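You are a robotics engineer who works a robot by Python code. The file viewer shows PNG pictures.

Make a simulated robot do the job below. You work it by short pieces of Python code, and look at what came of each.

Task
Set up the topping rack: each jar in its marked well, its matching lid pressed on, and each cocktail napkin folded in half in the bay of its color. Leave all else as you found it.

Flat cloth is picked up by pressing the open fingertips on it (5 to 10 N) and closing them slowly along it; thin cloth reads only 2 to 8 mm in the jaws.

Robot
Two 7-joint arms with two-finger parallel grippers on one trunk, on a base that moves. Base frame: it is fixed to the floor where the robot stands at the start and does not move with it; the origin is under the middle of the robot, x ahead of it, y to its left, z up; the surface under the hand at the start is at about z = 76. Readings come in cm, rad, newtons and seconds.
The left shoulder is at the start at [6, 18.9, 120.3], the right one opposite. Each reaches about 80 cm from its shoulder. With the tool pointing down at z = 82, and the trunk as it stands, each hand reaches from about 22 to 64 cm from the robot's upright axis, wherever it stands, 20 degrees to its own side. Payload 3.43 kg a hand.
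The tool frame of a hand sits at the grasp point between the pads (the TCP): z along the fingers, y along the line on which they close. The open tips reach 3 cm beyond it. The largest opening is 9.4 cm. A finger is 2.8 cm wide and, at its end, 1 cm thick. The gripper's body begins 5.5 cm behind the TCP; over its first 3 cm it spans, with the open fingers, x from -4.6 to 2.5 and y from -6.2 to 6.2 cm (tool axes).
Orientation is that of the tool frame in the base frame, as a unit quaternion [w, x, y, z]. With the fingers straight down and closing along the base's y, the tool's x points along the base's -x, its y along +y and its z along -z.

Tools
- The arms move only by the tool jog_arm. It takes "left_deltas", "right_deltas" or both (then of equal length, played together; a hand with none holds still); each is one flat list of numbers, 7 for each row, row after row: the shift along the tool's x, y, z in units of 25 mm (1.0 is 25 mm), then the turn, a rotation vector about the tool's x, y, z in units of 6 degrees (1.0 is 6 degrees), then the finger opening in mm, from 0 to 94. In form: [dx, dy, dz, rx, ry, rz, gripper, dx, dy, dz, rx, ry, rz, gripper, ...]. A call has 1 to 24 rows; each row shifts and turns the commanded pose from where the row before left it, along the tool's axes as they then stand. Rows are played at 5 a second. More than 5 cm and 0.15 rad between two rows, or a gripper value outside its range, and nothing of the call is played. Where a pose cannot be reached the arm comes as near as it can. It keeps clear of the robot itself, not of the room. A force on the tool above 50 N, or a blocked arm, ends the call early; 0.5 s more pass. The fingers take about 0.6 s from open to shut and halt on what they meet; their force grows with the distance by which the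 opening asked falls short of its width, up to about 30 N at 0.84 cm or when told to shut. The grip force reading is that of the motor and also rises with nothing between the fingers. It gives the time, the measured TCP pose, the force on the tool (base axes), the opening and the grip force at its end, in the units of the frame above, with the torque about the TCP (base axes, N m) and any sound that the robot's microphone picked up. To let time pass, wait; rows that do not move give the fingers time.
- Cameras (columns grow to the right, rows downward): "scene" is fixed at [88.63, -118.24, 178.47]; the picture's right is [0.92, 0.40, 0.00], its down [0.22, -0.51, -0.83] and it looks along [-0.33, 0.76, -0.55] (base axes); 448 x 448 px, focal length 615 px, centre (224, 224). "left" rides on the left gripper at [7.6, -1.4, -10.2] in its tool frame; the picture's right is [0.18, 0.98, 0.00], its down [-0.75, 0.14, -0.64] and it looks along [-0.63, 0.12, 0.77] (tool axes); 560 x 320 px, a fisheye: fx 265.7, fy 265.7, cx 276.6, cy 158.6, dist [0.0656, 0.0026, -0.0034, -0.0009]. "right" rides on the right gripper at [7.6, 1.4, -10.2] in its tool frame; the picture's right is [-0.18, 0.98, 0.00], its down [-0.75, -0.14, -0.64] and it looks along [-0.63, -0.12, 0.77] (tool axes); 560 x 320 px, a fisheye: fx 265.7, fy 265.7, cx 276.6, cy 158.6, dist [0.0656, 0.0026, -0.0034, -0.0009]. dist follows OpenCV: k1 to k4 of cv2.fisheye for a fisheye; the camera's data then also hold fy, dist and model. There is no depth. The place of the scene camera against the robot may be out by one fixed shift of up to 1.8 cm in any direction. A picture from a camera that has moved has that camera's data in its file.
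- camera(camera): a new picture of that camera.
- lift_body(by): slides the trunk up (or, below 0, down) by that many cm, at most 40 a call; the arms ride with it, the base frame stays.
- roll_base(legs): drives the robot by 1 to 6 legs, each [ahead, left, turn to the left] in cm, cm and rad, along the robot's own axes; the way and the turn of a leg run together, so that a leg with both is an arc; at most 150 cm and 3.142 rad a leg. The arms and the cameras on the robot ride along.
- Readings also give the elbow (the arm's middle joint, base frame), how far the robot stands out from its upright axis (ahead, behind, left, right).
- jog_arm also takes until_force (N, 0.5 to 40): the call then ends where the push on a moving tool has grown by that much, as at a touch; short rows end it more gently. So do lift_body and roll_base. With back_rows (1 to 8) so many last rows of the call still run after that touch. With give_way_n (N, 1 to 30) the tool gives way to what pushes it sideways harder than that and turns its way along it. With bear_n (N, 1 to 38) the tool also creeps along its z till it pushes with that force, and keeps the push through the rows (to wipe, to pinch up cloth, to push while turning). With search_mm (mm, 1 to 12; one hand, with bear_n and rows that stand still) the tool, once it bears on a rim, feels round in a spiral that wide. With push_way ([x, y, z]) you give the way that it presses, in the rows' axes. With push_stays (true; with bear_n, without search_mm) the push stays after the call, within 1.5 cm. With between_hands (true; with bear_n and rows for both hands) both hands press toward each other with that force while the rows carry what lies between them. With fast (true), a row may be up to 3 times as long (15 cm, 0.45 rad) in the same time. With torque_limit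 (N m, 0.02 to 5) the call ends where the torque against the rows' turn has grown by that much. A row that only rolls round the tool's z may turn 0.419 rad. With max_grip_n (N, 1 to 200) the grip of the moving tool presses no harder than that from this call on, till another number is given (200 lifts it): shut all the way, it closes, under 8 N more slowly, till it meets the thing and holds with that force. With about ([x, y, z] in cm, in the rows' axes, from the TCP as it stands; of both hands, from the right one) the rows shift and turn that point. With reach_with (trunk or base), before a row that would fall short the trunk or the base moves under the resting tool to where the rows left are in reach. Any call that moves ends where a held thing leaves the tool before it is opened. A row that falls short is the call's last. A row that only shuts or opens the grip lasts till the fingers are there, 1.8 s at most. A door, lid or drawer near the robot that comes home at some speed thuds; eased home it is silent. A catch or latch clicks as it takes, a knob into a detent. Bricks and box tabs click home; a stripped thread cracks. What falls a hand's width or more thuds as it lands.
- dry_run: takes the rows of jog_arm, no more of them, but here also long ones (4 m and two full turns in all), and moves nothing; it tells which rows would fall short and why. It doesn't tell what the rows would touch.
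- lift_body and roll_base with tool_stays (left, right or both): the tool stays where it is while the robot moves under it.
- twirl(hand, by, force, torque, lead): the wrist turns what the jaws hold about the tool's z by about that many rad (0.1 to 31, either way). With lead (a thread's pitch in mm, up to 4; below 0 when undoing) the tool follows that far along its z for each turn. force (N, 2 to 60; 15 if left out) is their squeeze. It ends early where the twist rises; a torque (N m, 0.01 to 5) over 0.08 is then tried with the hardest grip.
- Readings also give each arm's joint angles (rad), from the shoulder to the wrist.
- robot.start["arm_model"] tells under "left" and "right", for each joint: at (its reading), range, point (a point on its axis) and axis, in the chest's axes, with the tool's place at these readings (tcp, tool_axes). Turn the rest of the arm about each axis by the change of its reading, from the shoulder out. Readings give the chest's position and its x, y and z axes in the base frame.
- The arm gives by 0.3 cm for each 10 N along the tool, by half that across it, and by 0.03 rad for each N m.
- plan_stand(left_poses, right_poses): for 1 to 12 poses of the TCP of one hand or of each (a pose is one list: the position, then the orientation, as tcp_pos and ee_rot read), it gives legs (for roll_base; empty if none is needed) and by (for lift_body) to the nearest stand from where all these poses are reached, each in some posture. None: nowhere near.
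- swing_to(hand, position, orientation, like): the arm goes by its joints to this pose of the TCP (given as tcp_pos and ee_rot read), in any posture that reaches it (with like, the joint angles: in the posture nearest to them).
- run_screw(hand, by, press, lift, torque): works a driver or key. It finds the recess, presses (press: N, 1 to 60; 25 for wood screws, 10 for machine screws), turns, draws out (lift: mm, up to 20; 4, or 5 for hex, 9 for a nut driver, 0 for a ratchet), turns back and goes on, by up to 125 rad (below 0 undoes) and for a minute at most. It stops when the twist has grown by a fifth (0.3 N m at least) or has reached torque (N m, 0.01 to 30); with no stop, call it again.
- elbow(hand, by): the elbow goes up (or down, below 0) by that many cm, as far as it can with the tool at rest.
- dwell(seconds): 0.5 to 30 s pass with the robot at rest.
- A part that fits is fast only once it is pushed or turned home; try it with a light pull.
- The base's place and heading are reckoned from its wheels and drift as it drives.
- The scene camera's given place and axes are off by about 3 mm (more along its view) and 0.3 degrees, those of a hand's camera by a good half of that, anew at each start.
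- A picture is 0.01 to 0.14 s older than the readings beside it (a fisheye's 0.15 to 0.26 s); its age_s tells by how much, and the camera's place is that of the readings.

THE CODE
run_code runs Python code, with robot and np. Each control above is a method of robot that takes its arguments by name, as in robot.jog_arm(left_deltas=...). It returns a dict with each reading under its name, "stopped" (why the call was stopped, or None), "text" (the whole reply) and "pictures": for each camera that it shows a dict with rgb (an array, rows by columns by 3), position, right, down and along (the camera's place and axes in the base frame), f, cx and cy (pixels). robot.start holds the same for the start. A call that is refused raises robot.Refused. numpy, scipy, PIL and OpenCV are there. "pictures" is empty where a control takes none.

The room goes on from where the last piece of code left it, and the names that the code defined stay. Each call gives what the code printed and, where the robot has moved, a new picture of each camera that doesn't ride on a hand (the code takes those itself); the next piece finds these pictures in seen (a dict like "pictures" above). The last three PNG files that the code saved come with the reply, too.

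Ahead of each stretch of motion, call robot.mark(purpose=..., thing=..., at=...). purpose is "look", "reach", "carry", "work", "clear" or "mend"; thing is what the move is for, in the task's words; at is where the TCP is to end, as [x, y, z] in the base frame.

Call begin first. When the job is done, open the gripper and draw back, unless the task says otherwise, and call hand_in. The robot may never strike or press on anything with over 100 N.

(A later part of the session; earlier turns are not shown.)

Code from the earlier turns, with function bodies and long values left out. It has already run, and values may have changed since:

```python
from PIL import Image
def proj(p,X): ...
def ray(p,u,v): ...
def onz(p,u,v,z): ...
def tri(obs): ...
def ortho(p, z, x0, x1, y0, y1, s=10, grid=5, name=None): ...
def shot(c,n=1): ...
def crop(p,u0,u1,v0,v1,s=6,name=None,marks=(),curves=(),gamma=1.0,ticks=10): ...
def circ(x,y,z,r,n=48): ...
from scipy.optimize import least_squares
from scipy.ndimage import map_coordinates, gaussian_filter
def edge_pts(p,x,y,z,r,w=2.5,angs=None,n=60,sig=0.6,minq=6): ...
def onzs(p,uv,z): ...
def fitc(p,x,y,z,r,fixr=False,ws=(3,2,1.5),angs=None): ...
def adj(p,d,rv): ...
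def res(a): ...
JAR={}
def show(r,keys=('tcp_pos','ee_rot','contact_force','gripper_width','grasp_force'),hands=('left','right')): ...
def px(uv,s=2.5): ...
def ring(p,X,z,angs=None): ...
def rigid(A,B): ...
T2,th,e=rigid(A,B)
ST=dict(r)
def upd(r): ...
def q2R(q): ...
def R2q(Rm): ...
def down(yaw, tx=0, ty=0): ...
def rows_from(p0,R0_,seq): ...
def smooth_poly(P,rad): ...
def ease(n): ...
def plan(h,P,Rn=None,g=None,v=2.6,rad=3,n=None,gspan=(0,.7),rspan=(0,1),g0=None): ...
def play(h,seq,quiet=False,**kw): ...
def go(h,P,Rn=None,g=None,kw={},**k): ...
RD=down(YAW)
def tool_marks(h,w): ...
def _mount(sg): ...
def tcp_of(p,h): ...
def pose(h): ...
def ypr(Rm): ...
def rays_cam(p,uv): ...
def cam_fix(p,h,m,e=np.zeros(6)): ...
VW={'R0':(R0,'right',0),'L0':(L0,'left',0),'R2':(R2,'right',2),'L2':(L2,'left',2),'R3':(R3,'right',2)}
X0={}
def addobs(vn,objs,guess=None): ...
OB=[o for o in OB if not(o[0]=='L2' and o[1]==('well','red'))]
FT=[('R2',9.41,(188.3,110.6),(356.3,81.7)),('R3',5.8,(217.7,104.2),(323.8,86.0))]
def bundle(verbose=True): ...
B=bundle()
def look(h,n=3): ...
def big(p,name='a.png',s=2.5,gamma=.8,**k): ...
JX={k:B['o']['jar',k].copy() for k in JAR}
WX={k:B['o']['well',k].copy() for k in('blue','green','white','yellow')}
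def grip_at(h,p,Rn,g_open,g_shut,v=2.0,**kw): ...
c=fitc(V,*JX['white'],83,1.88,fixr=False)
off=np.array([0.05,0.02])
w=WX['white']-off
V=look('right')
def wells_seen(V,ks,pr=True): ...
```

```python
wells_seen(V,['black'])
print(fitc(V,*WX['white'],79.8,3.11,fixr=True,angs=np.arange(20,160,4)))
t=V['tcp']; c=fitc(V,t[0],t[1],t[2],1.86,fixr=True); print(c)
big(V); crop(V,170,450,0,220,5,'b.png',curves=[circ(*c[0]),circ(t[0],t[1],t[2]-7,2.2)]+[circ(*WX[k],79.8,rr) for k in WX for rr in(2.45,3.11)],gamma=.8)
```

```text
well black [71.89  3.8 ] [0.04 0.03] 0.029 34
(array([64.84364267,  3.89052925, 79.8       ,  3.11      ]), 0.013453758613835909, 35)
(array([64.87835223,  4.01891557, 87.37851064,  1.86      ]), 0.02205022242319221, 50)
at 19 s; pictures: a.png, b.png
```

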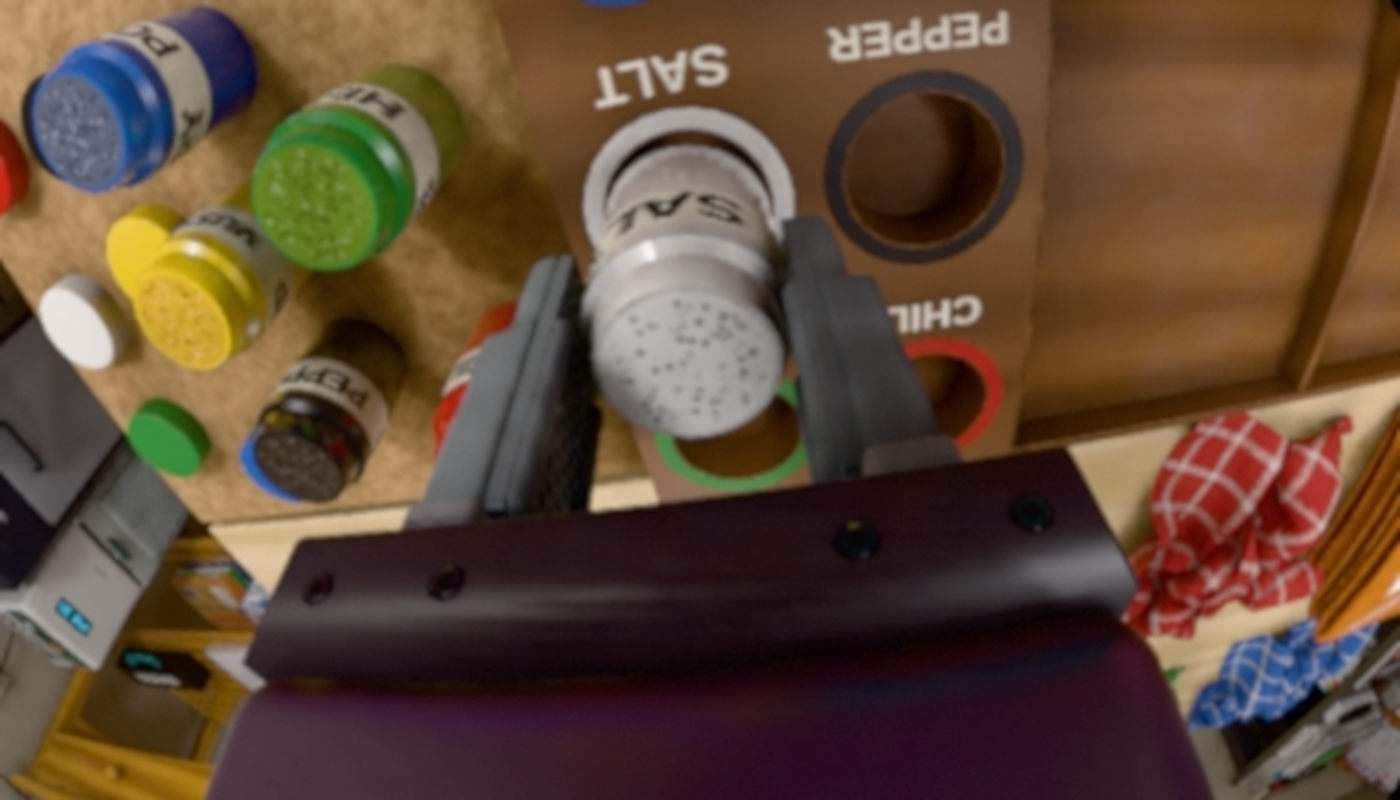

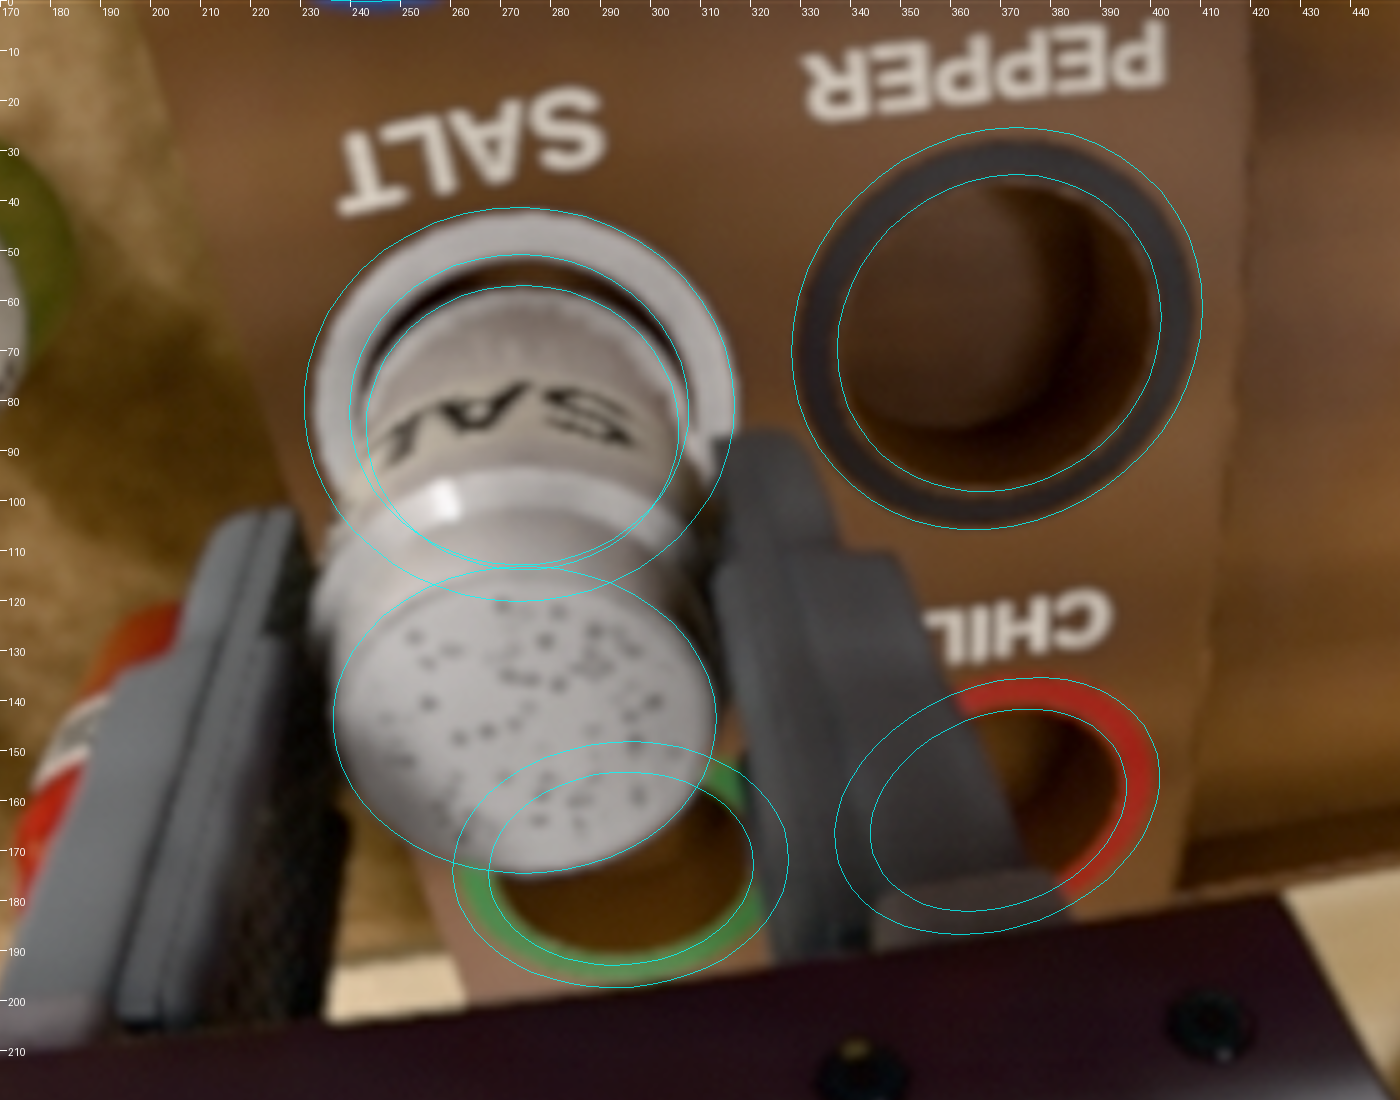

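```python
r=go('right',[[64.79,3.97,83.0]],RD,n=8,kw=dict(until_force=5))
V=look('right'); print(V['tcp'],ypr(V['Rt'])); big(V)
```

```text
t 21.7 stopped: stopped in row 7 (right hand): the force on the tool changed by as much as was asked; the commanded pose now lies on the row's line, as far along as the tool got
  right [[64.78, 4.01, 84.07], [0.0, 0.725, 0.689, -0.002], [-0.1, -2.0, -0.4], 4.5, 30.4]
  >> ["right joints allow a turn about the tool's z of: [2.618, -3.316]", "stopped in row 7 (right hand): the force on the tool changed by as much as was asked; the commanded pose now lies on the row's line, as far along as the tool got"]
[64.75412129  4.05217912 84.12631581] [-92.79   0.    -0.2 ]
at 22 s; pictures: scene, a.png
```

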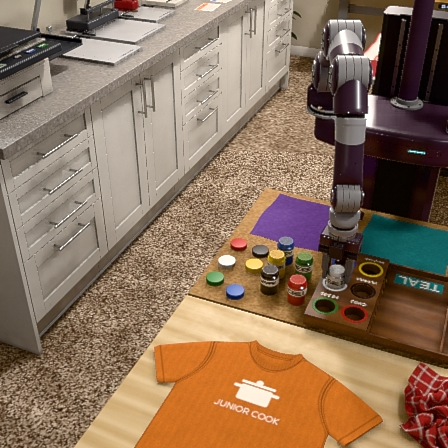

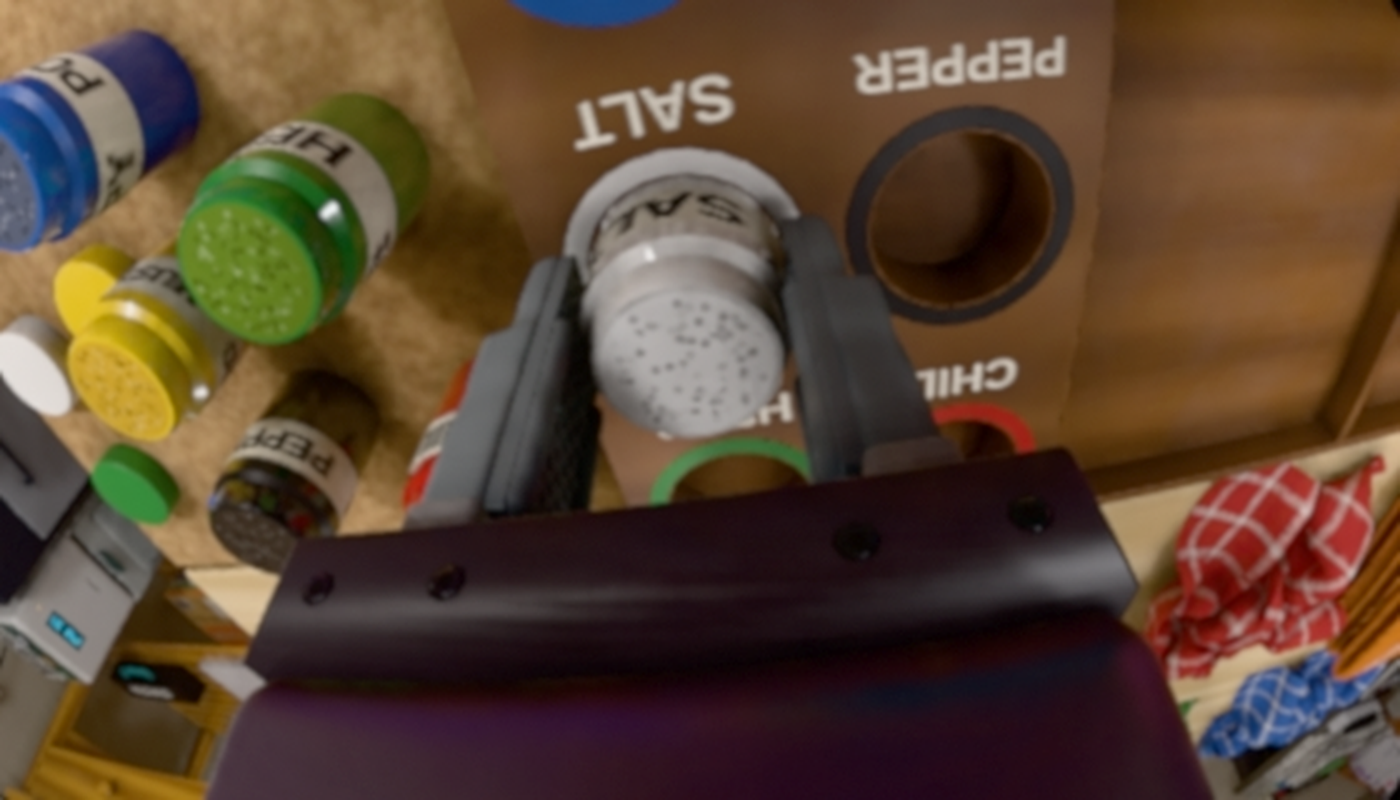

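```python
c1=fitc(V,*WX['black'],79.8,3.05,ws=(3,2,1.5)); c2=fitc(V,*WX['black'],79.8,2.33,ws=(1.5,1.2)); print(c1,c2)
crop(V,320,450,30,140,9,'a.png',curves=[circ(*c1[0][:2],z,2.33) for z in(79.8,77,76.3)],gamma=.55)
```

```text
(array([71.7248351 ,  3.72293719, 79.8       ,  3.03582596]), 0.012105786695451481, 56) (array([71.71529095,  3.73689098, 79.8       ,  2.33533066]), 0.012554489980601158, 45)
at 22 s; pictures: a.png
```

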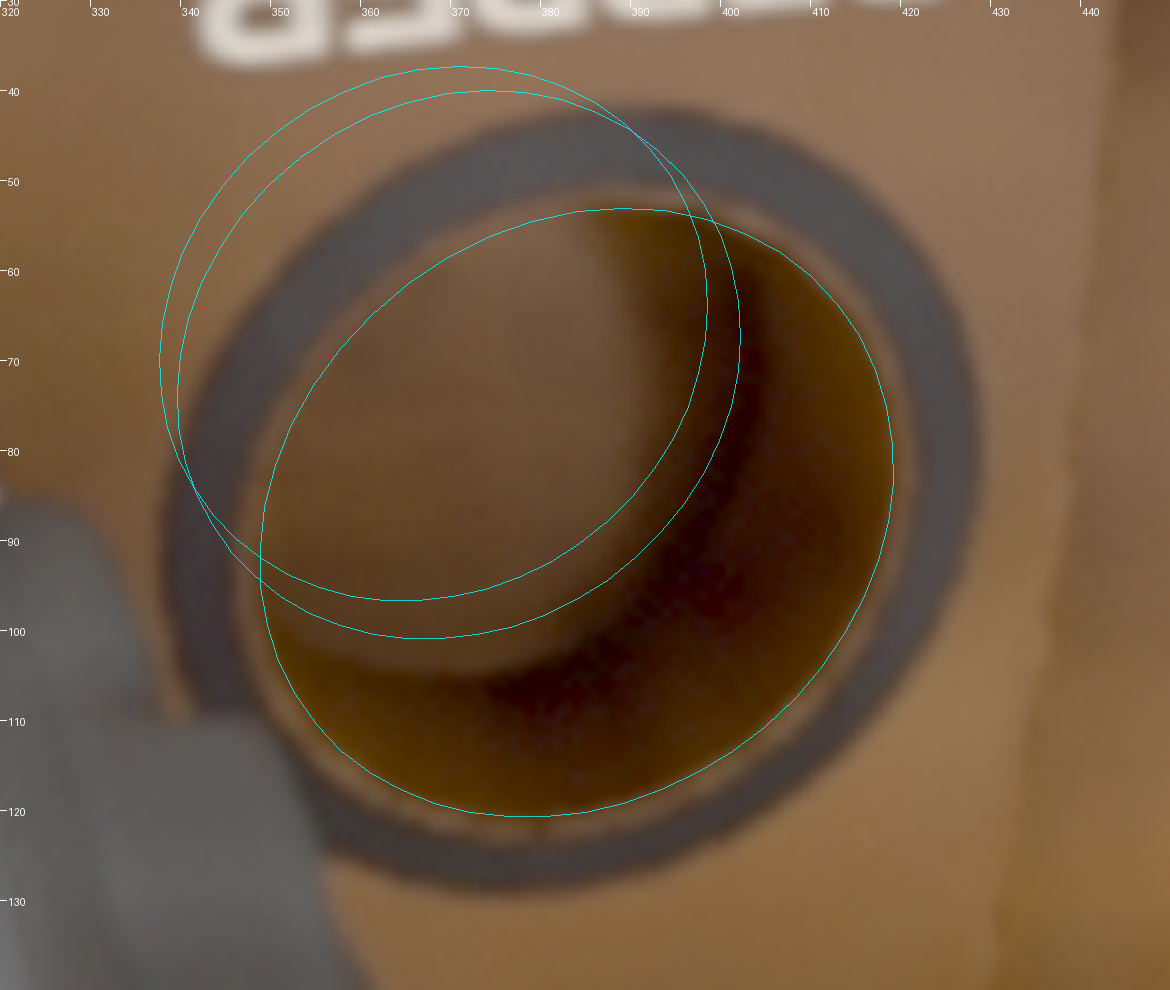

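```python
def addview(name,V,objs,h='right',pr=True):
    VW[name]=(V['raw'],h,2)
    for o in objs:
        angs=None
        if len(o)==3: angs=o[2]; o=o[:2]
        xy=B['o'].get(o); 
        if xy is None: xy=WX[o[1]] if o[0]=='well' else X0[o][:2]
        c,e,n=fitc(V,*xy,B['z'][o[0]],B['r'][o[0]],fixr=True,ws=(3,2,1.5),angs=angs)
        c,e,n=fitc(V,*c,ws=(1.5,1.5),angs=angs)
        E=edge_pts(V,*c,1.3,angs); d=np.hypot(*(onzs(V,E,c[2])[:,:2]-c[:2]).T)-c[3]; E=E[np.abs(d)<.08]
        OB.append((name,o,rays_cam(V,E),E))
        if pr: print(name,o,c.round(2),round(e,3),len(E))
addview('V1',V,[('well','black'),('jar','green'),('jar','yellow'),('lid','green')])
B=bundle()
```

```text
V1 ('well', 'black') [71.73  3.72 79.79  3.04] 0.011 56
V1 ('jar', 'green') [55.86  8.05 83.01  1.83] 0.009 52
V1 ('jar', 'yellow') [48.73  6.19 83.01  1.92] 0.037 23
V1 ('lid', 'green') [35.1  -1.7  77.45  2.35] 0.036 41
rms 0.47108500759296573
right [ 0.1238  0.1108 -0.0677 -0.0029  0.0014 -0.0029] [0.0755 0.0267 0.0978 0.001  0.0012 0.0017]
left [-1.388e-01  3.239e-01  1.743e-01 -1.900e-03 -2.000e-04  3.000e-04] [0.0962 0.0848 0.1082 0.0019 0.0018 0.0018]
{'lid': np.float64(77.1417736469017), 'well': np.float64(79.55492778387251), 'jar': np.float64(82.84450166272056)} {'lid': np.float64(2.334659617290652), 'well': np.float64(3.1286150586282266), 'jar': np.float64(1.8837770315983462)} [1.40117807 2.95409612 0.09721489]
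R0 [ 0.0117 -0.004  -0.019  -0.0002 -0.0001  0.0001]
L0 [-0.0117  0.004   0.0053 -0.0004 -0.     -0.0004]
R2 [-0.0105 -0.0613  0.0213 -0.0005  0.0008  0.0001]
L2 [ 0.008  -0.0177 -0.0122 -0.     -0.0004  0.0003]
R3 [-0.0037  0.0548 -0.0633  0.0007  0.0001 -0.0003]
V1 [ 0.0062  0.0241  0.068  -0.0001 -0.0011  0.0003]
('jar', 'black') [48.59 -0.89] [0.07 0.1 ]
('jar', 'blue') [49.18 12.76] [0.05 0.08]
('jar', 'green') [55.64  8.  ] [0.03 0.08]
('jar', 'red') [56.6  -1.74] [0.05 0.09]
('jar', 'white') [56.15 14.94] [0.03 0.08]
('jar', 'yellow') [48.41  6.16] [0.05 0.09]
('lid', 'blue') [41.23 -5.14] [0.08 0.1 ]
('lid', 'green') [34.49 -1.99] [0.08 0.1 ]
('lid', 'red') [35.09 14.65] [0.07 0.09]
('lid', 'white') [34.88  5.75] [0.07 0.1 ]
('lid', 'yellow') [42.26  6.93] [0.06 0.09]
('well', 'black') [71.85  3.55] [0.04 0.08]
('well', 'blue') [65.13 13.05] [0.03 0.08]
('well', 'green') [64.49 -5.46] [0.05 0.1 ]
('well', 'white') [64.79  3.82] [0.04 0.09]
('well', 'yellow') [72.28 12.81] [0.04 0.08]
at 22 s; pictures: none, as the robot has not moved
```

```python
def sync():
    for k in JAR:
        if k not in PLACED: JX[k]=B['o']['jar',k].copy()
    for k in WX:
        if ('well',k) in B['o']: WX[k]=B['o']['well',k].copy()
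    if ('well','red') not in B['o']: WX['red']=WX['green']+WX['yellow']-WX['blue']
PLACED={'white':V['tcp'].copy()}; sync()
NM=dict(white='salt',red='chili',green='herb',black='pepper',yellow='mustard',blue='poppy')
def release(h,g,up,thing):
    p,Rm=pose(h); robot.mark(purpose='clear',thing=thing,at=[p[0],p[1],p[2]+up])
    return play(h,[(p,Rm,g)],quiet=True)
def next_jar(prev,k):
    release('right',55,4.5,f'{NM[prev]} jar ({prev})')
    p,_=pose('right'); robot.mark(purpose='reach',thing=f'{NM[k]} jar ({k})',at=[*JX[k],82.9])
    go('right',[[p[0],p[1],89.8],[*JX[k],89.8],[*JX[k],87.2]],RD,55,rad=2.2)
    V=look('right'); print(V['tcp'].round(2),ypr(V['Rt']))
    c=fitc(V,*JX[k],B['z']['jar'],1.87,fixr=True,ws=(4,2,1.5)); print('jar',JX[k].round(2),c)
    big(V); crop(V,170,450,0,220,5,'b.png',curves=[circ(*c[0])]+[circ(*WX[j],B['z']['well'],3.11) for j in WX],gamma=.8)
    return V,c[0]
V,c=next_jar('white','red')
```

```text
t 24.5 stopped: None
  right [[56.4, -2.14, 87.01], [-0.001, 0.725, 0.689, -0.001], [0.0, -0.2, 0.5], 5.49, 0.1]
  >> ["right joints allow a turn about the tool's z of: [2.793, -3.142]"]
[56.48 -1.95 87.1 ] [-9.283e+01 -5.000e-02 -1.200e-01]
jar [56.6  -1.74] (array([56.65353289, -1.73517612, 82.84450166,  1.87      ]), 0.02826252976127186, 44)
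at 25 s; pictures: scene, a.png, b.png
```

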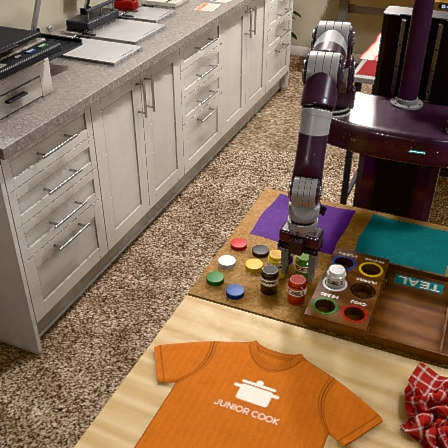

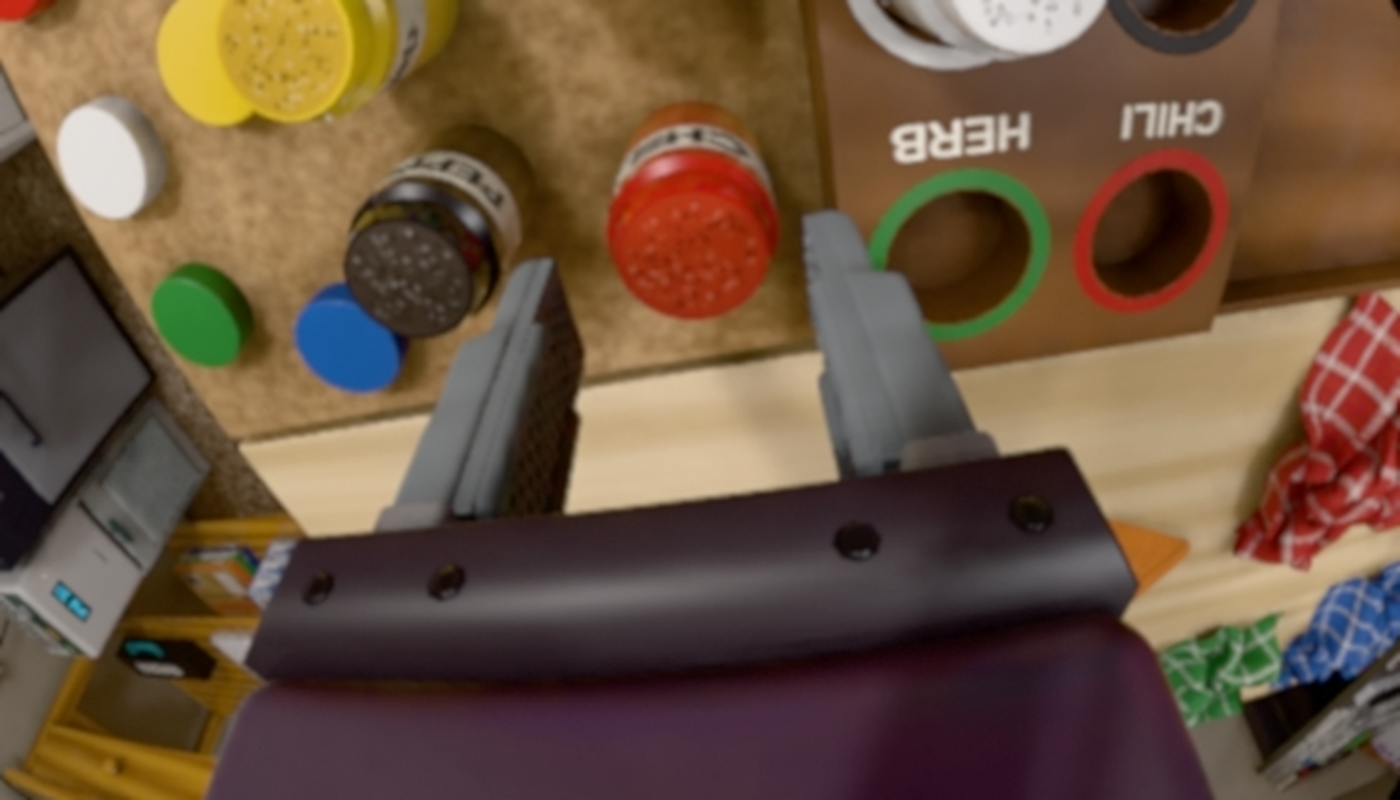

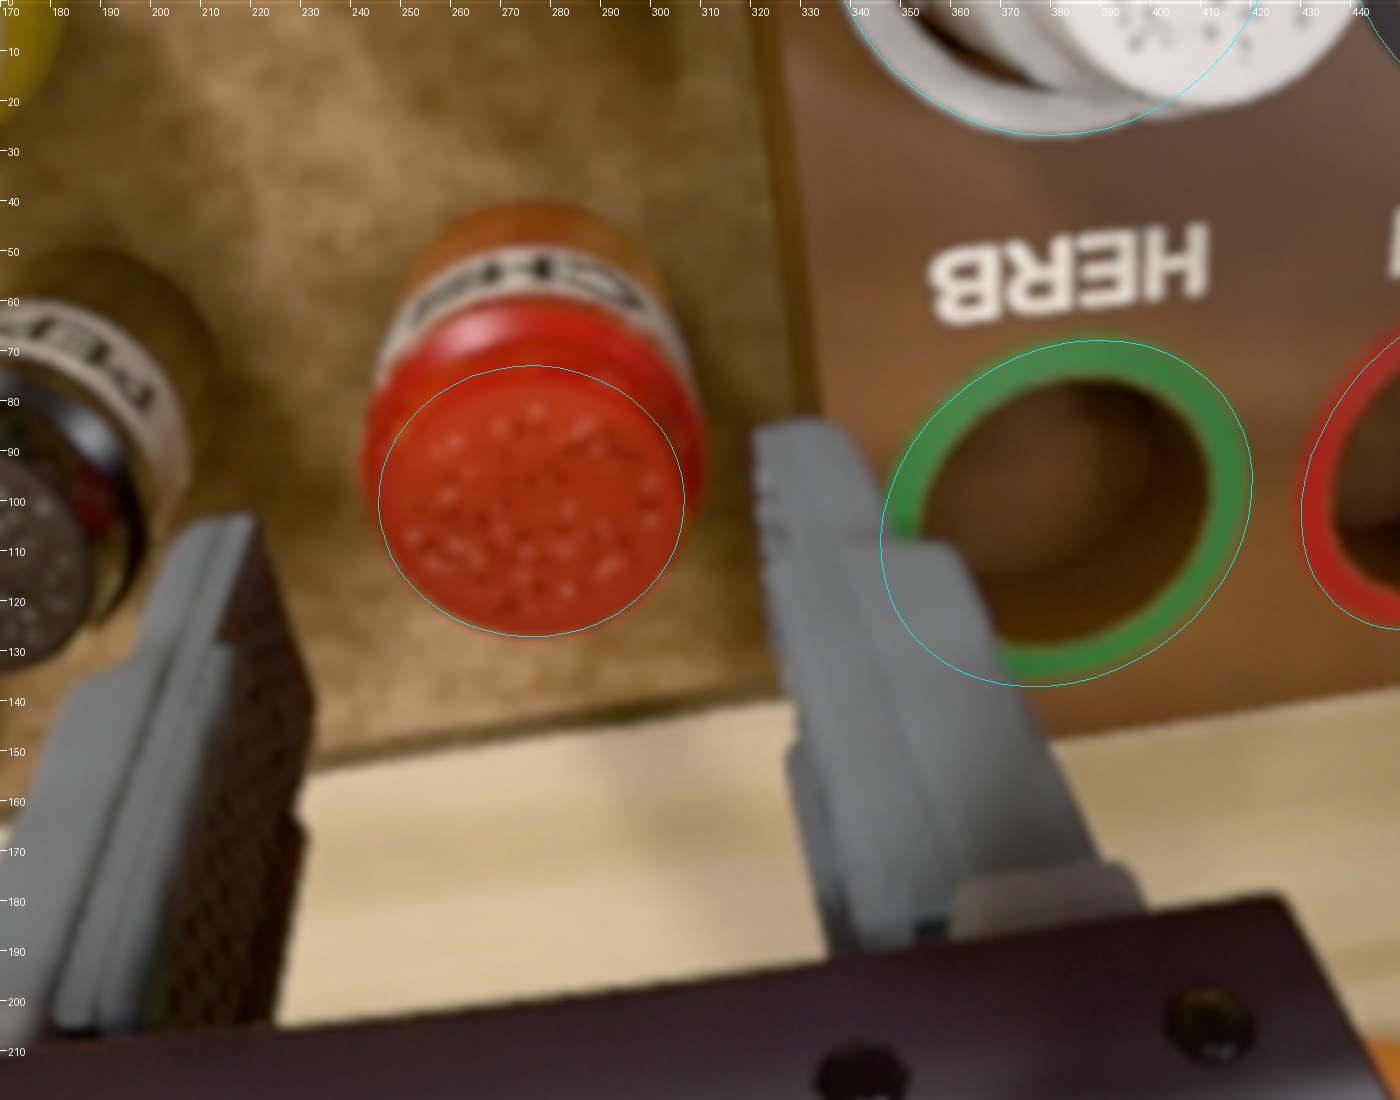

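```python
addview('V2',V,[('well','green',np.r_[-120:150:5]),('well','red'),('jar','red'),('jar','black'),('lid','green'),('lid','white'),('lid','blue',np.r_[-200:0:5])])
B=bundle(); sync()
def take_jar(k,xy,zl=91.8):
    grip_at('right',[*xy,82.9],RD,55,30)
    V=look('right',2); t=V['tcp']; c=fitc(V,t[0],t[1],B['z']['jar'],1.87,fixr=True,ws=(4,2,1.5)); off=c[0][:2]-t[:2]; dz=t[2]-B['z']['jar']
    print('tcp',t.round(2),'in hand',off.round(2),c[1:])
    if not(4.2<ST['right_gripper_width']<4.8) or np.abs(off).max()>.4: big(V); raise Exception('grip odd')
    robot.mark(purpose='carry',thing=f'{NM[k]} jar ({k})',at=[*WX[k],84])
    w=WX[k]-off
    go('right',[[t[0],t[1],zl],[*w,zl],[*w,87.6]],RD,rad=2.5)
    V=look('right'); t=V['tcp']; print(t.round(2),ypr(V['Rt']))
    cj=fitc(V,*(t[:2]+off),t[2]-dz,1.87,fixr=True)[0]
    cw=fitc(V,*WX[k],B['z']['well'],B['r']['well'],fixr=True,angs=np.arange(10,160,4))
    print('jar',cj.round(2),'well map',WX[k].round(2),'seen',cw)
    big(V); crop(V,190,370,20,190,7,'b.png',curves=[circ(*cj),circ(cj[0],cj[1],cj[2]-6.9,2.22)]+[circ(*WX[k],B['z']['well'],rr) for rr in(2.4,3.11)],gamma=.8)
    return V,cj,cw[0]
V,cj,cw=take_jar('red',c[:2])
```

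```text
V2 ('well', 'green') [64.44 -5.32 79.55  3.05] 0.014 52
V2 ('well', 'red') [71.48 -5.56 79.55  3.07] 0.02 60
V2 ('jar', 'red') [56.66 -1.7  82.84  1.9 ] 0.015 39
V2 ('jar', 'black') [48.87 -0.93 82.84  1.87] 0.024 17
V2 ('lid', 'green') [34.99 -1.97 77.14  2.27] 0.031 57
V2 ('lid', 'white') [35.23  5.73 77.14  2.33] 0.024 51
V2 ('lid', 'blue') [41.59 -5.09 77.14  2.26] 0.019 40
rms 0.5276437001559527
right [ 0.1236  0.0979 -0.0875 -0.0032  0.0008 -0.0041] [0.0749 0.0245 0.0969 0.0009 0.001  0.0014]
left [-1.106e-01  4.333e-01  2.345e-01 -1.500e-03 -1.200e-03 -4.000e-04] [0.0948 0.076  0.1064 0.0017 0.0017 0.0017]
{'lid': np.float64(77.03198064894816), 'well': np.float64(79.44990648406294), 'jar': np.float64(82.76187428543962)} {'lid': np.float64(2.3395531375451277), 'well': np.float64(3.134039672557847), 'jar': np.float64(1.8950935639814712)} [1.38857171 2.93778451 0.09866816]
R0 [ 0.0111 -0.0131 -0.0193 -0.0002 -0.     -0.0001]
L0 [-0.0111  0.0131  0.0072 -0.0005 -0.0001 -0.0002]
R2 [-0.009  -0.0607 -0.0148 -0.0002  0.0005 -0.0002]
L2 [ 0.0035 -0.0157 -0.0165 -0.     -0.0005  0.0001]
R3 [-5.800e-03  5.400e-02 -1.314e-01  1.000e-03 -1.000e-04 -3.000e-04]
V1 [ 0.0421  0.0079  0.      0.0002 -0.002   0.0008]
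V2 [-0.0308  0.0145  0.1748 -0.0009  0.0013  0.    ]
('jar', 'black') [48.65 -1.03] [0.04 0.08]
('jar', 'blue') [49.17 12.72] [0.04 0.08]
('jar', 'green') [55.64  7.96] [0.03 0.08]
('jar', 'red') [56.59 -1.86] [0.03 0.08]
('jar', 'white') [56.14 14.91] [0.03 0.08]
('jar', 'yellow') [48.41  6.1 ] [0.04 0.08]
('lid', 'blue') [41.28 -5.25] [0.05 0.09]
('lid', 'green') [34.52 -2.11] [0.06 0.09]
('lid', 'red') [35.04 14.59] [0.06 0.09]
('lid', 'white') [34.84  5.67] [0.05 0.09]
('lid', 'yellow') [42.24  6.86] [0.05 0.09]
('well', 'black') [71.92  3.5 ] [0.04 0.08]
('well', 'blue') [65.15 13.01] [0.03 0.08]
('well', 'green') [64.49 -5.52] [0.04 0.09]
('well', 'red') [71.67 -5.74] [0.05 0.09]
('well', 'white') [64.82  3.76] [0.03 0.08]
('well', 'yellow') [72.33 12.78] [0.04 0.08]
t 26.0 stopped: None
  right [[56.6, -1.7, 82.84], [-0.001, 0.725, 0.689, -0.001], [0.1, 0.1, 0.2], 4.45, 30.1]
  >> ["right joints allow a turn about the tool's z of: [2.793, -3.142]"]
tcp [56.69 -1.58 82.91] in hand [0.15 0.2 ] (0.014806535534646503, 27)
t 29.2 stopped: None
  right [[71.57, -5.89, 87.47], [0.001, 0.725, 0.689, 0.002], [0.1, -1.1, -0.6], 4.45, 30.1]
  >> ["right joints allow a turn about the tool's z of: [2.443, -3.316]"]
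[71.65 -5.82 87.6 ] [-9.287e+01  2.000e-01  6.000e-02]
jar [71.87 -5.63 87.45  1.87] well map [71.67 -5.74] seen (array([71.58823112, -5.70254622, 79.44990648,  3.13403967]), 0.01433866294828956, 38)
at 29 s; pictures: scene, a.png, b.png
```

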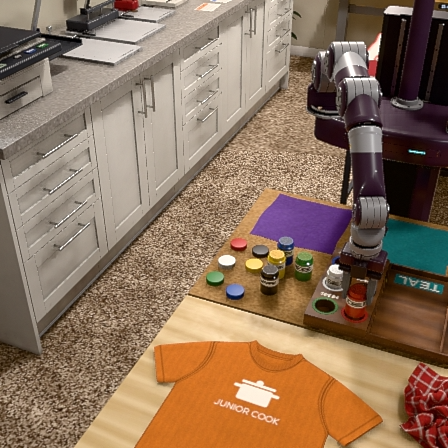

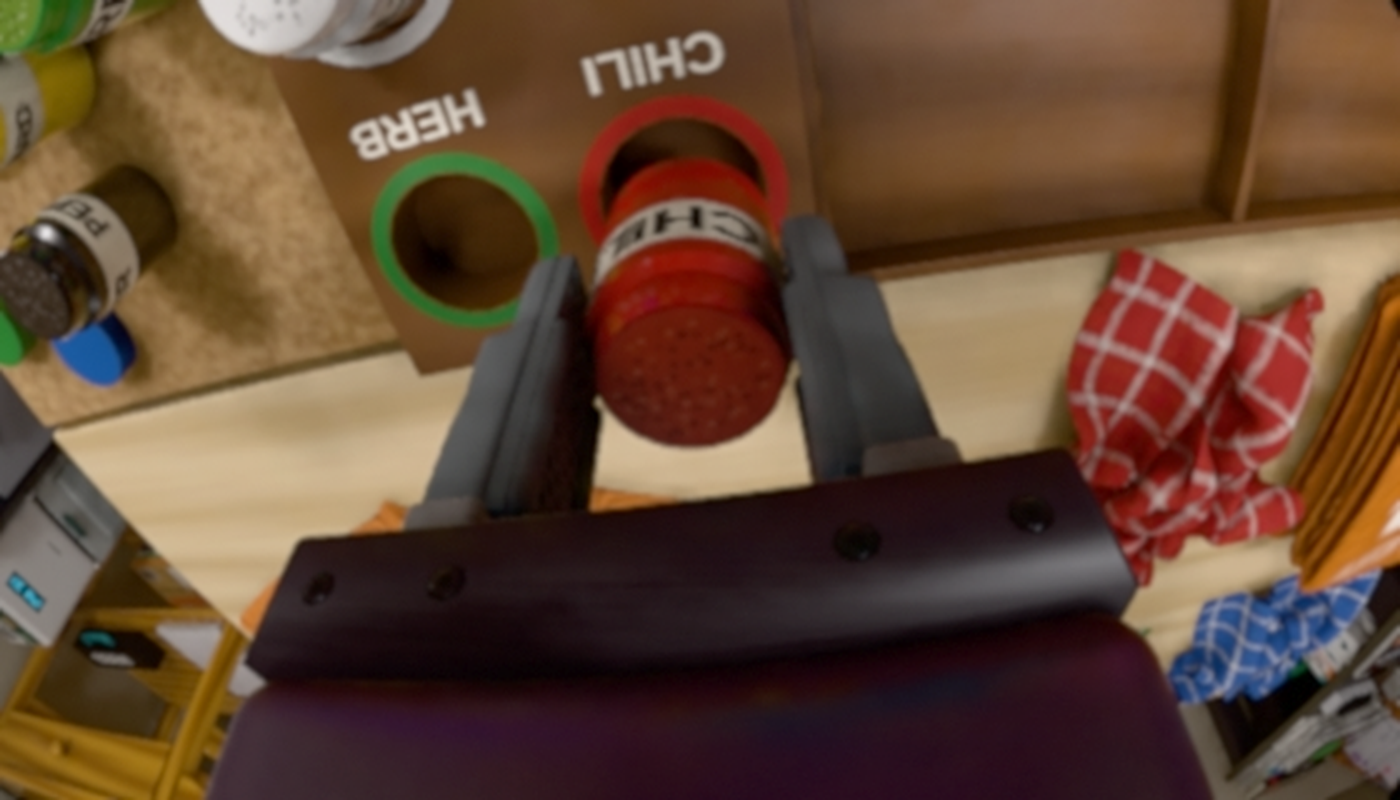

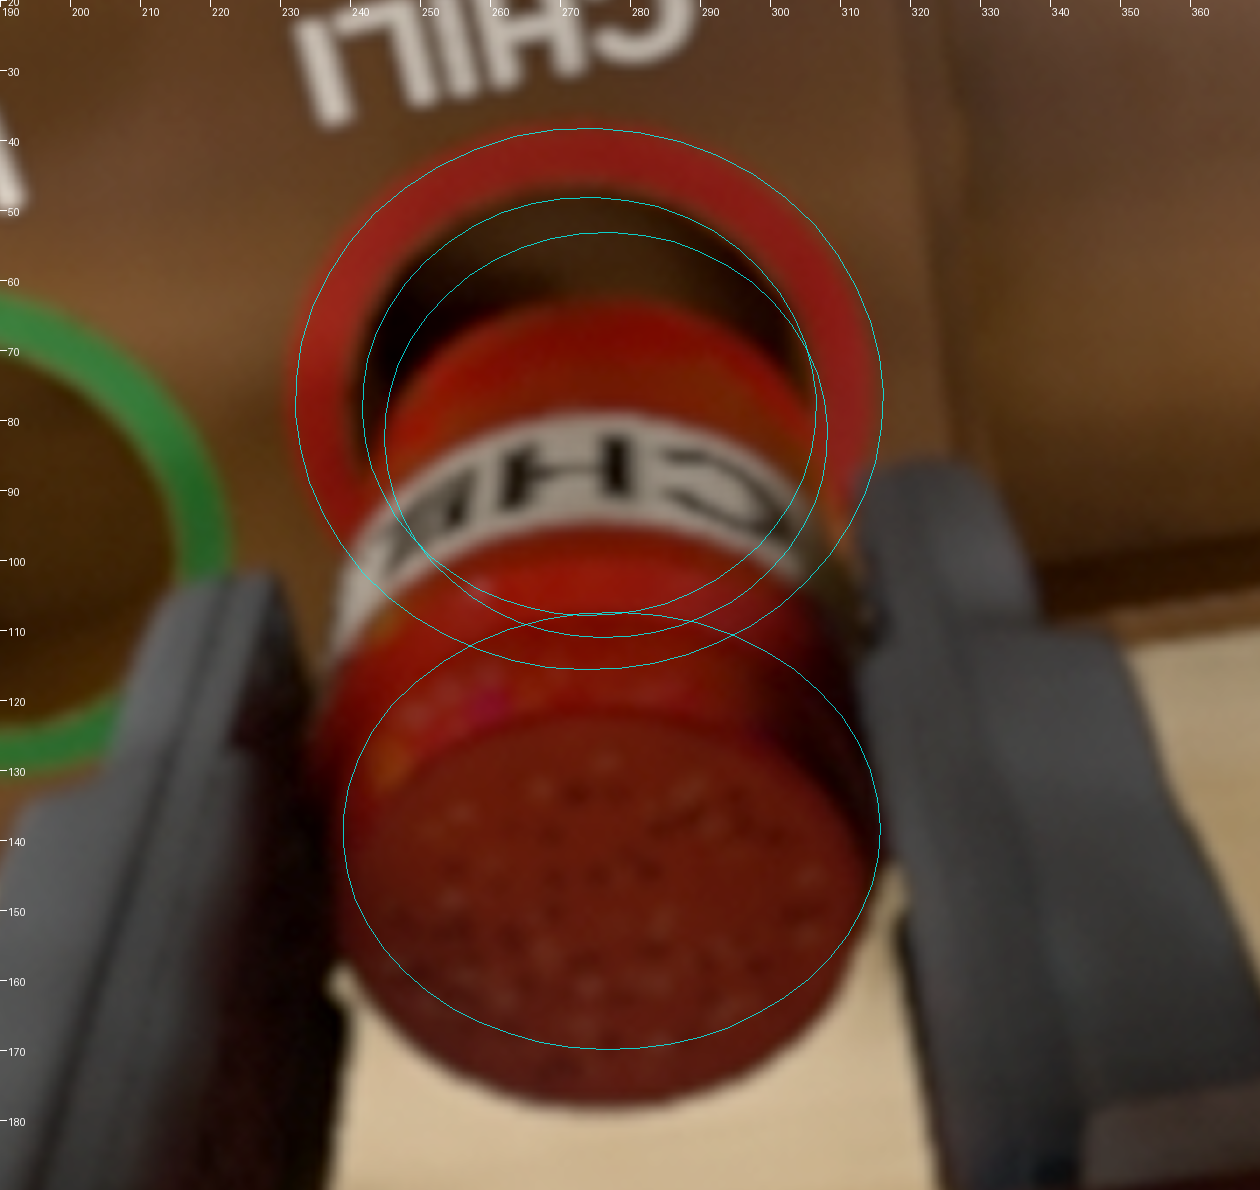

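```python
def findc(p,x,y,z,r,rng=.7,angs=None,step=.04,cap=45):
    im=np.stack([gaussian_filter(255*(p['rgb'][...,i]/255.)**.7,.7) for i in range(3)],-1)
    t=np.radians(np.arange(0,360,5) if angs is None else np.asarray(angs,float)); c,s=np.cos(t),np.sin(t)
    g=np.arange(-rng,rng+1e-6,step); DX,DY=np.meshgrid(g,g); DX=DX.ravel()[:,None]; DY=DY.ravel()[:,None]
    f=lambda rr:proj(p,np.stack([x+DX+rr*c,y+DY+rr*s,np.full((len(DX),len(t)),z)],-1))
    a=f(r); tg=np.gradient(a,axis=1); n=np.stack([tg[...,1],-tg[...,0]],-1); n/=np.linalg.norm(n,axis=-1,keepdims=True)
    sm=lambda q:np.stack([map_coordinates(im[...,i],[q[...,1],q[...,0]],order=1,mode='nearest') for i in range(3)],-1)
    e=np.linalg.norm(sm(a+1.0*n)-sm(a-1.0*n),axis=-1); sc=np.sqrt(np.minimum(e,cap)).mean(1); k=sc.argmax()
    return np.array([x+DX[k,0],y+DY[k,0],z,r]),sc[k]
def fit2(p,x,y,z,r,rng=.7,angs=None,free=False):
    c,sc=findc(p,x,y,z,r,rng,angs); c2,e,n=fitc(p,*c,fixr=not free,ws=(1.8,1.3),angs=angs); return c2,round(e,3),n
t=V['tcp']
cj=fit2(V,t[0],t[1],t[2]-.1,1.87,free=True); print(cj, cj[0][:2]-t[:2]); cj=cj[0]
cg=fit2(V,*WX['green'],79.5,3.1,free=True,angs=np.r_[10:300:5]); print(cg)
cw=fit2(V,*WX['red'],79.5,3.1,free=True,angs=np.r_[0:180:4]); print(cw); cw=cw[0]
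crop(V,190,370,20,190,7,'b.png',curves=[circ(*cj),circ(cj[0],cj[1],cj[2]-6.9,2.22),circ(*cw)],gamma=.7)
```

```text
(array([71.65602383, -6.22357662, 87.49526604,  1.86060386]), 0.012, 51) [ 0.00745765 -0.405752  ]
(array([64.53239487, -5.39529141, 79.5       ,  3.06768377]), 0.02, 55)
(array([71.60068739, -5.63573574, 79.5       ,  3.0839345 ]), 0.014, 45)
at 29 s; pictures: b.png
```

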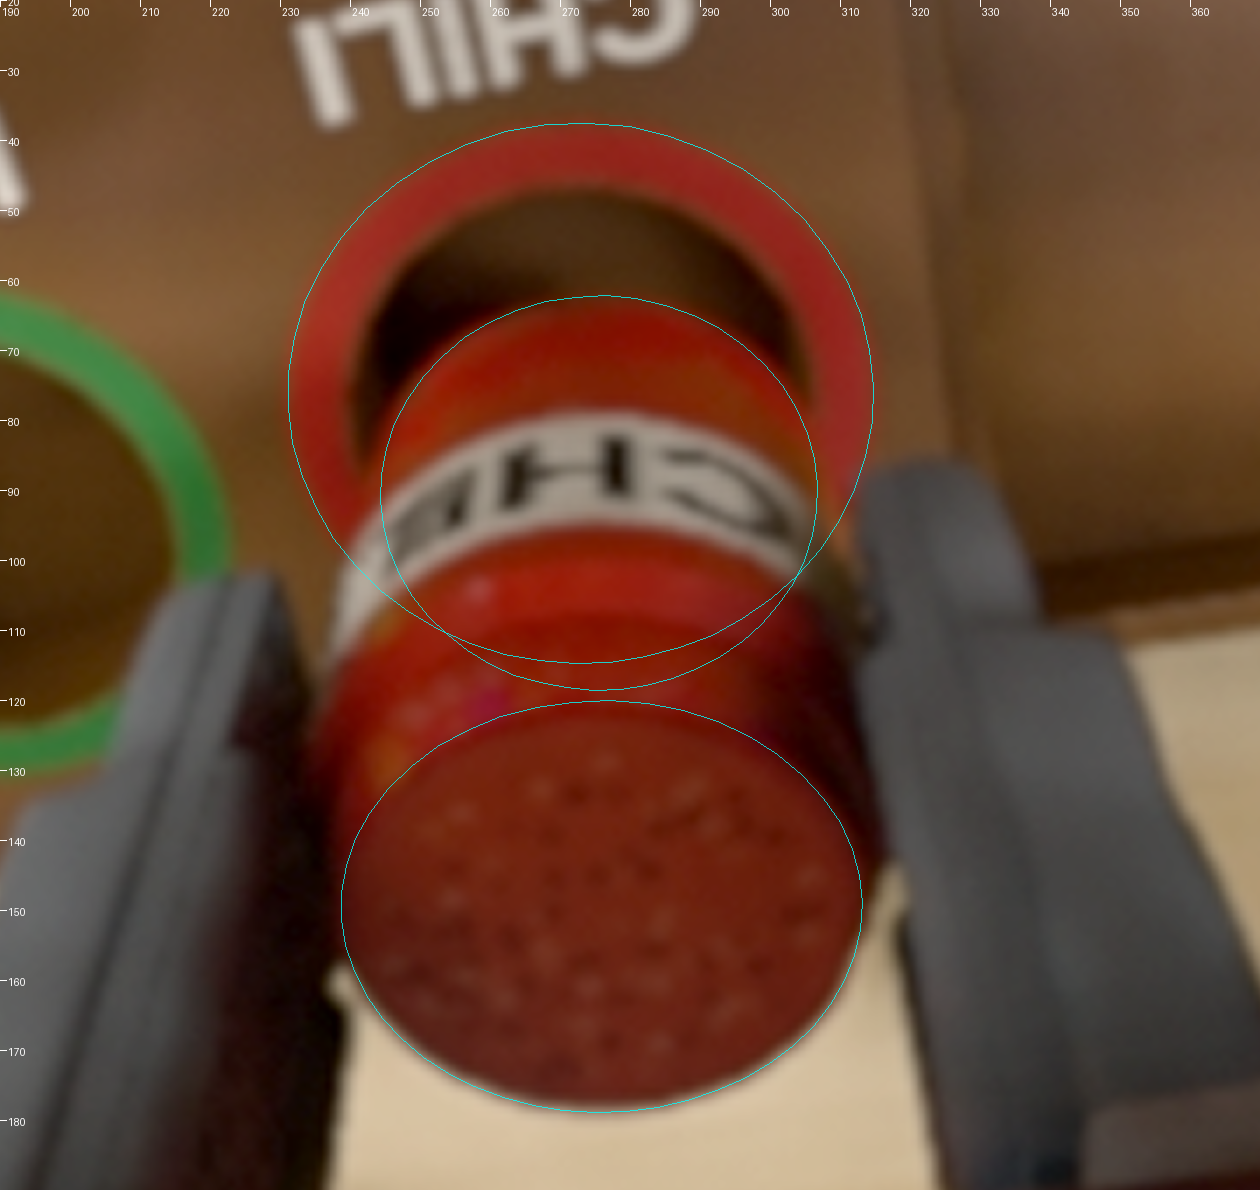

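```python
def lower_jar(k,xy):
    p,_=pose('right')
    seq=plan('right',[[*xy,p[2]-.35]],RD,n=2)
    z0=seq[-1][0][2]
    for z in np.r_[np.linspace(z0,84.3,6)[1:],84.0,83.7,83.4]: seq.append((np.r_[xy,z],RD,30))
    play('right',seq,until_force=6)
    V=look('right'); print(V['tcp'].round(2),ypr(V['Rt'])); PLACED[k]=V['tcp'].copy(); return V
V=lower_jar('red',[71.59,-5.30]); big(V)
```

```text
t 30.9 stopped: stopped in row 6 (right hand): the force on the tool changed by as much as was asked; the commanded pose now lies on the row's line, as far along as the tool got
  right [[71.51, -5.43, 86.09], [0.001, 0.726, 0.688, 0.002], [0.4, 0.5, -0.1], 4.45, 29.8]
  >> ["right joints allow a turn about the tool's z of: [2.443, -3.316]", "stopped in row 6 (right hand): the force on the tool changed by as much as was asked; the commanded pose now lies on the row's line, as far along as the tool got"]
[71.58 -5.52 86.24] [-92.81   0.2    0.  ]
at 31 s; pictures: scene, a.png
```

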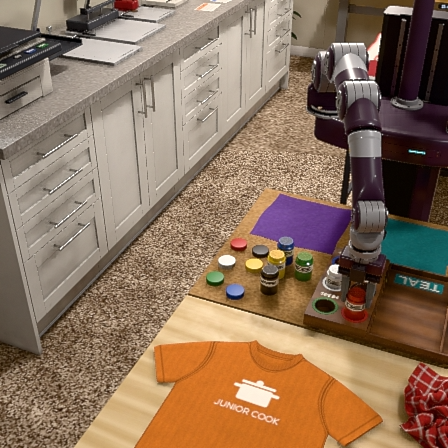

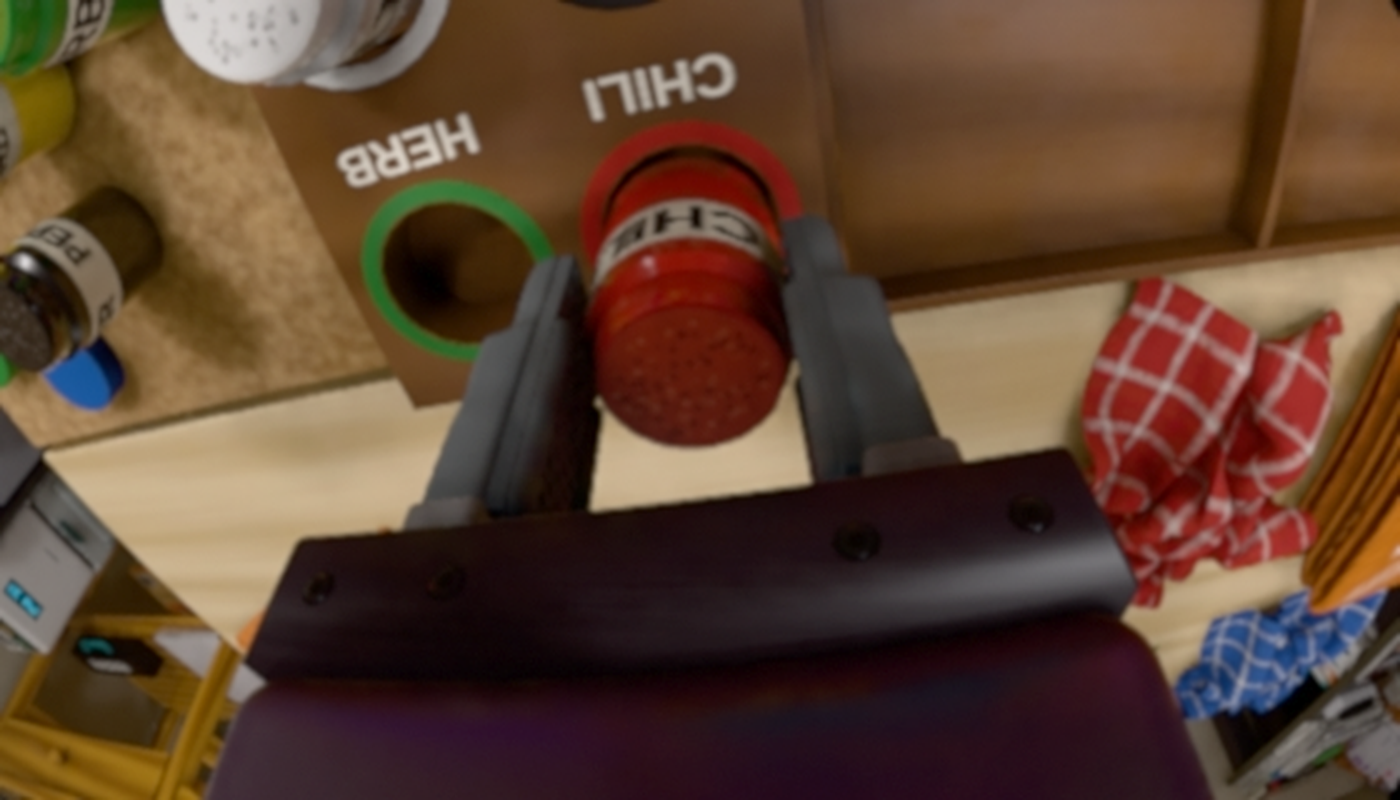

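```python
robot.mark(purpose='mend',thing='chili jar (red)',at=[71.59,-5.3,84])
p,Rm=pose('right')
xy=[71.59,-5.27]
seq=[(np.r_[xy,p[2]+.05],Rm,30),(np.r_[xy,p[2]],Rm,30)]+[(np.r_[xy,z],Rm,30) for z in (85.9,85.5,85.0,84.5,84.1,83.8,83.5)]
play('right',seq,until_force=6)
V=look('right'); print(V['tcp'].round(2),ypr(V['Rt'])); PLACED['red']=V['tcp'].copy(); big(V)
```

```text
t 33.4 stopped: stopped in row 9 (right hand): the force on the tool changed by as much as was asked; the commanded pose now lies on the row's line, as far along as the tool got
  right [[71.37, -5.51, 83.96], [0.001, 0.726, 0.688, 0.0], [-1.1, -0.6, 0.4], 4.45, 30.3]
  >> ["right joints allow a turn about the tool's z of: [2.443, -3.316]", "stopped in row 9 (right hand): the force on the tool changed by as much as was asked; the commanded pose now lies on the row's line, as far along as the tool got"]
[71.37 -5.18 84.09] [-9.295e+01  1.700e-01 -3.000e-02]
at 33 s; pictures: scene, a.png
```

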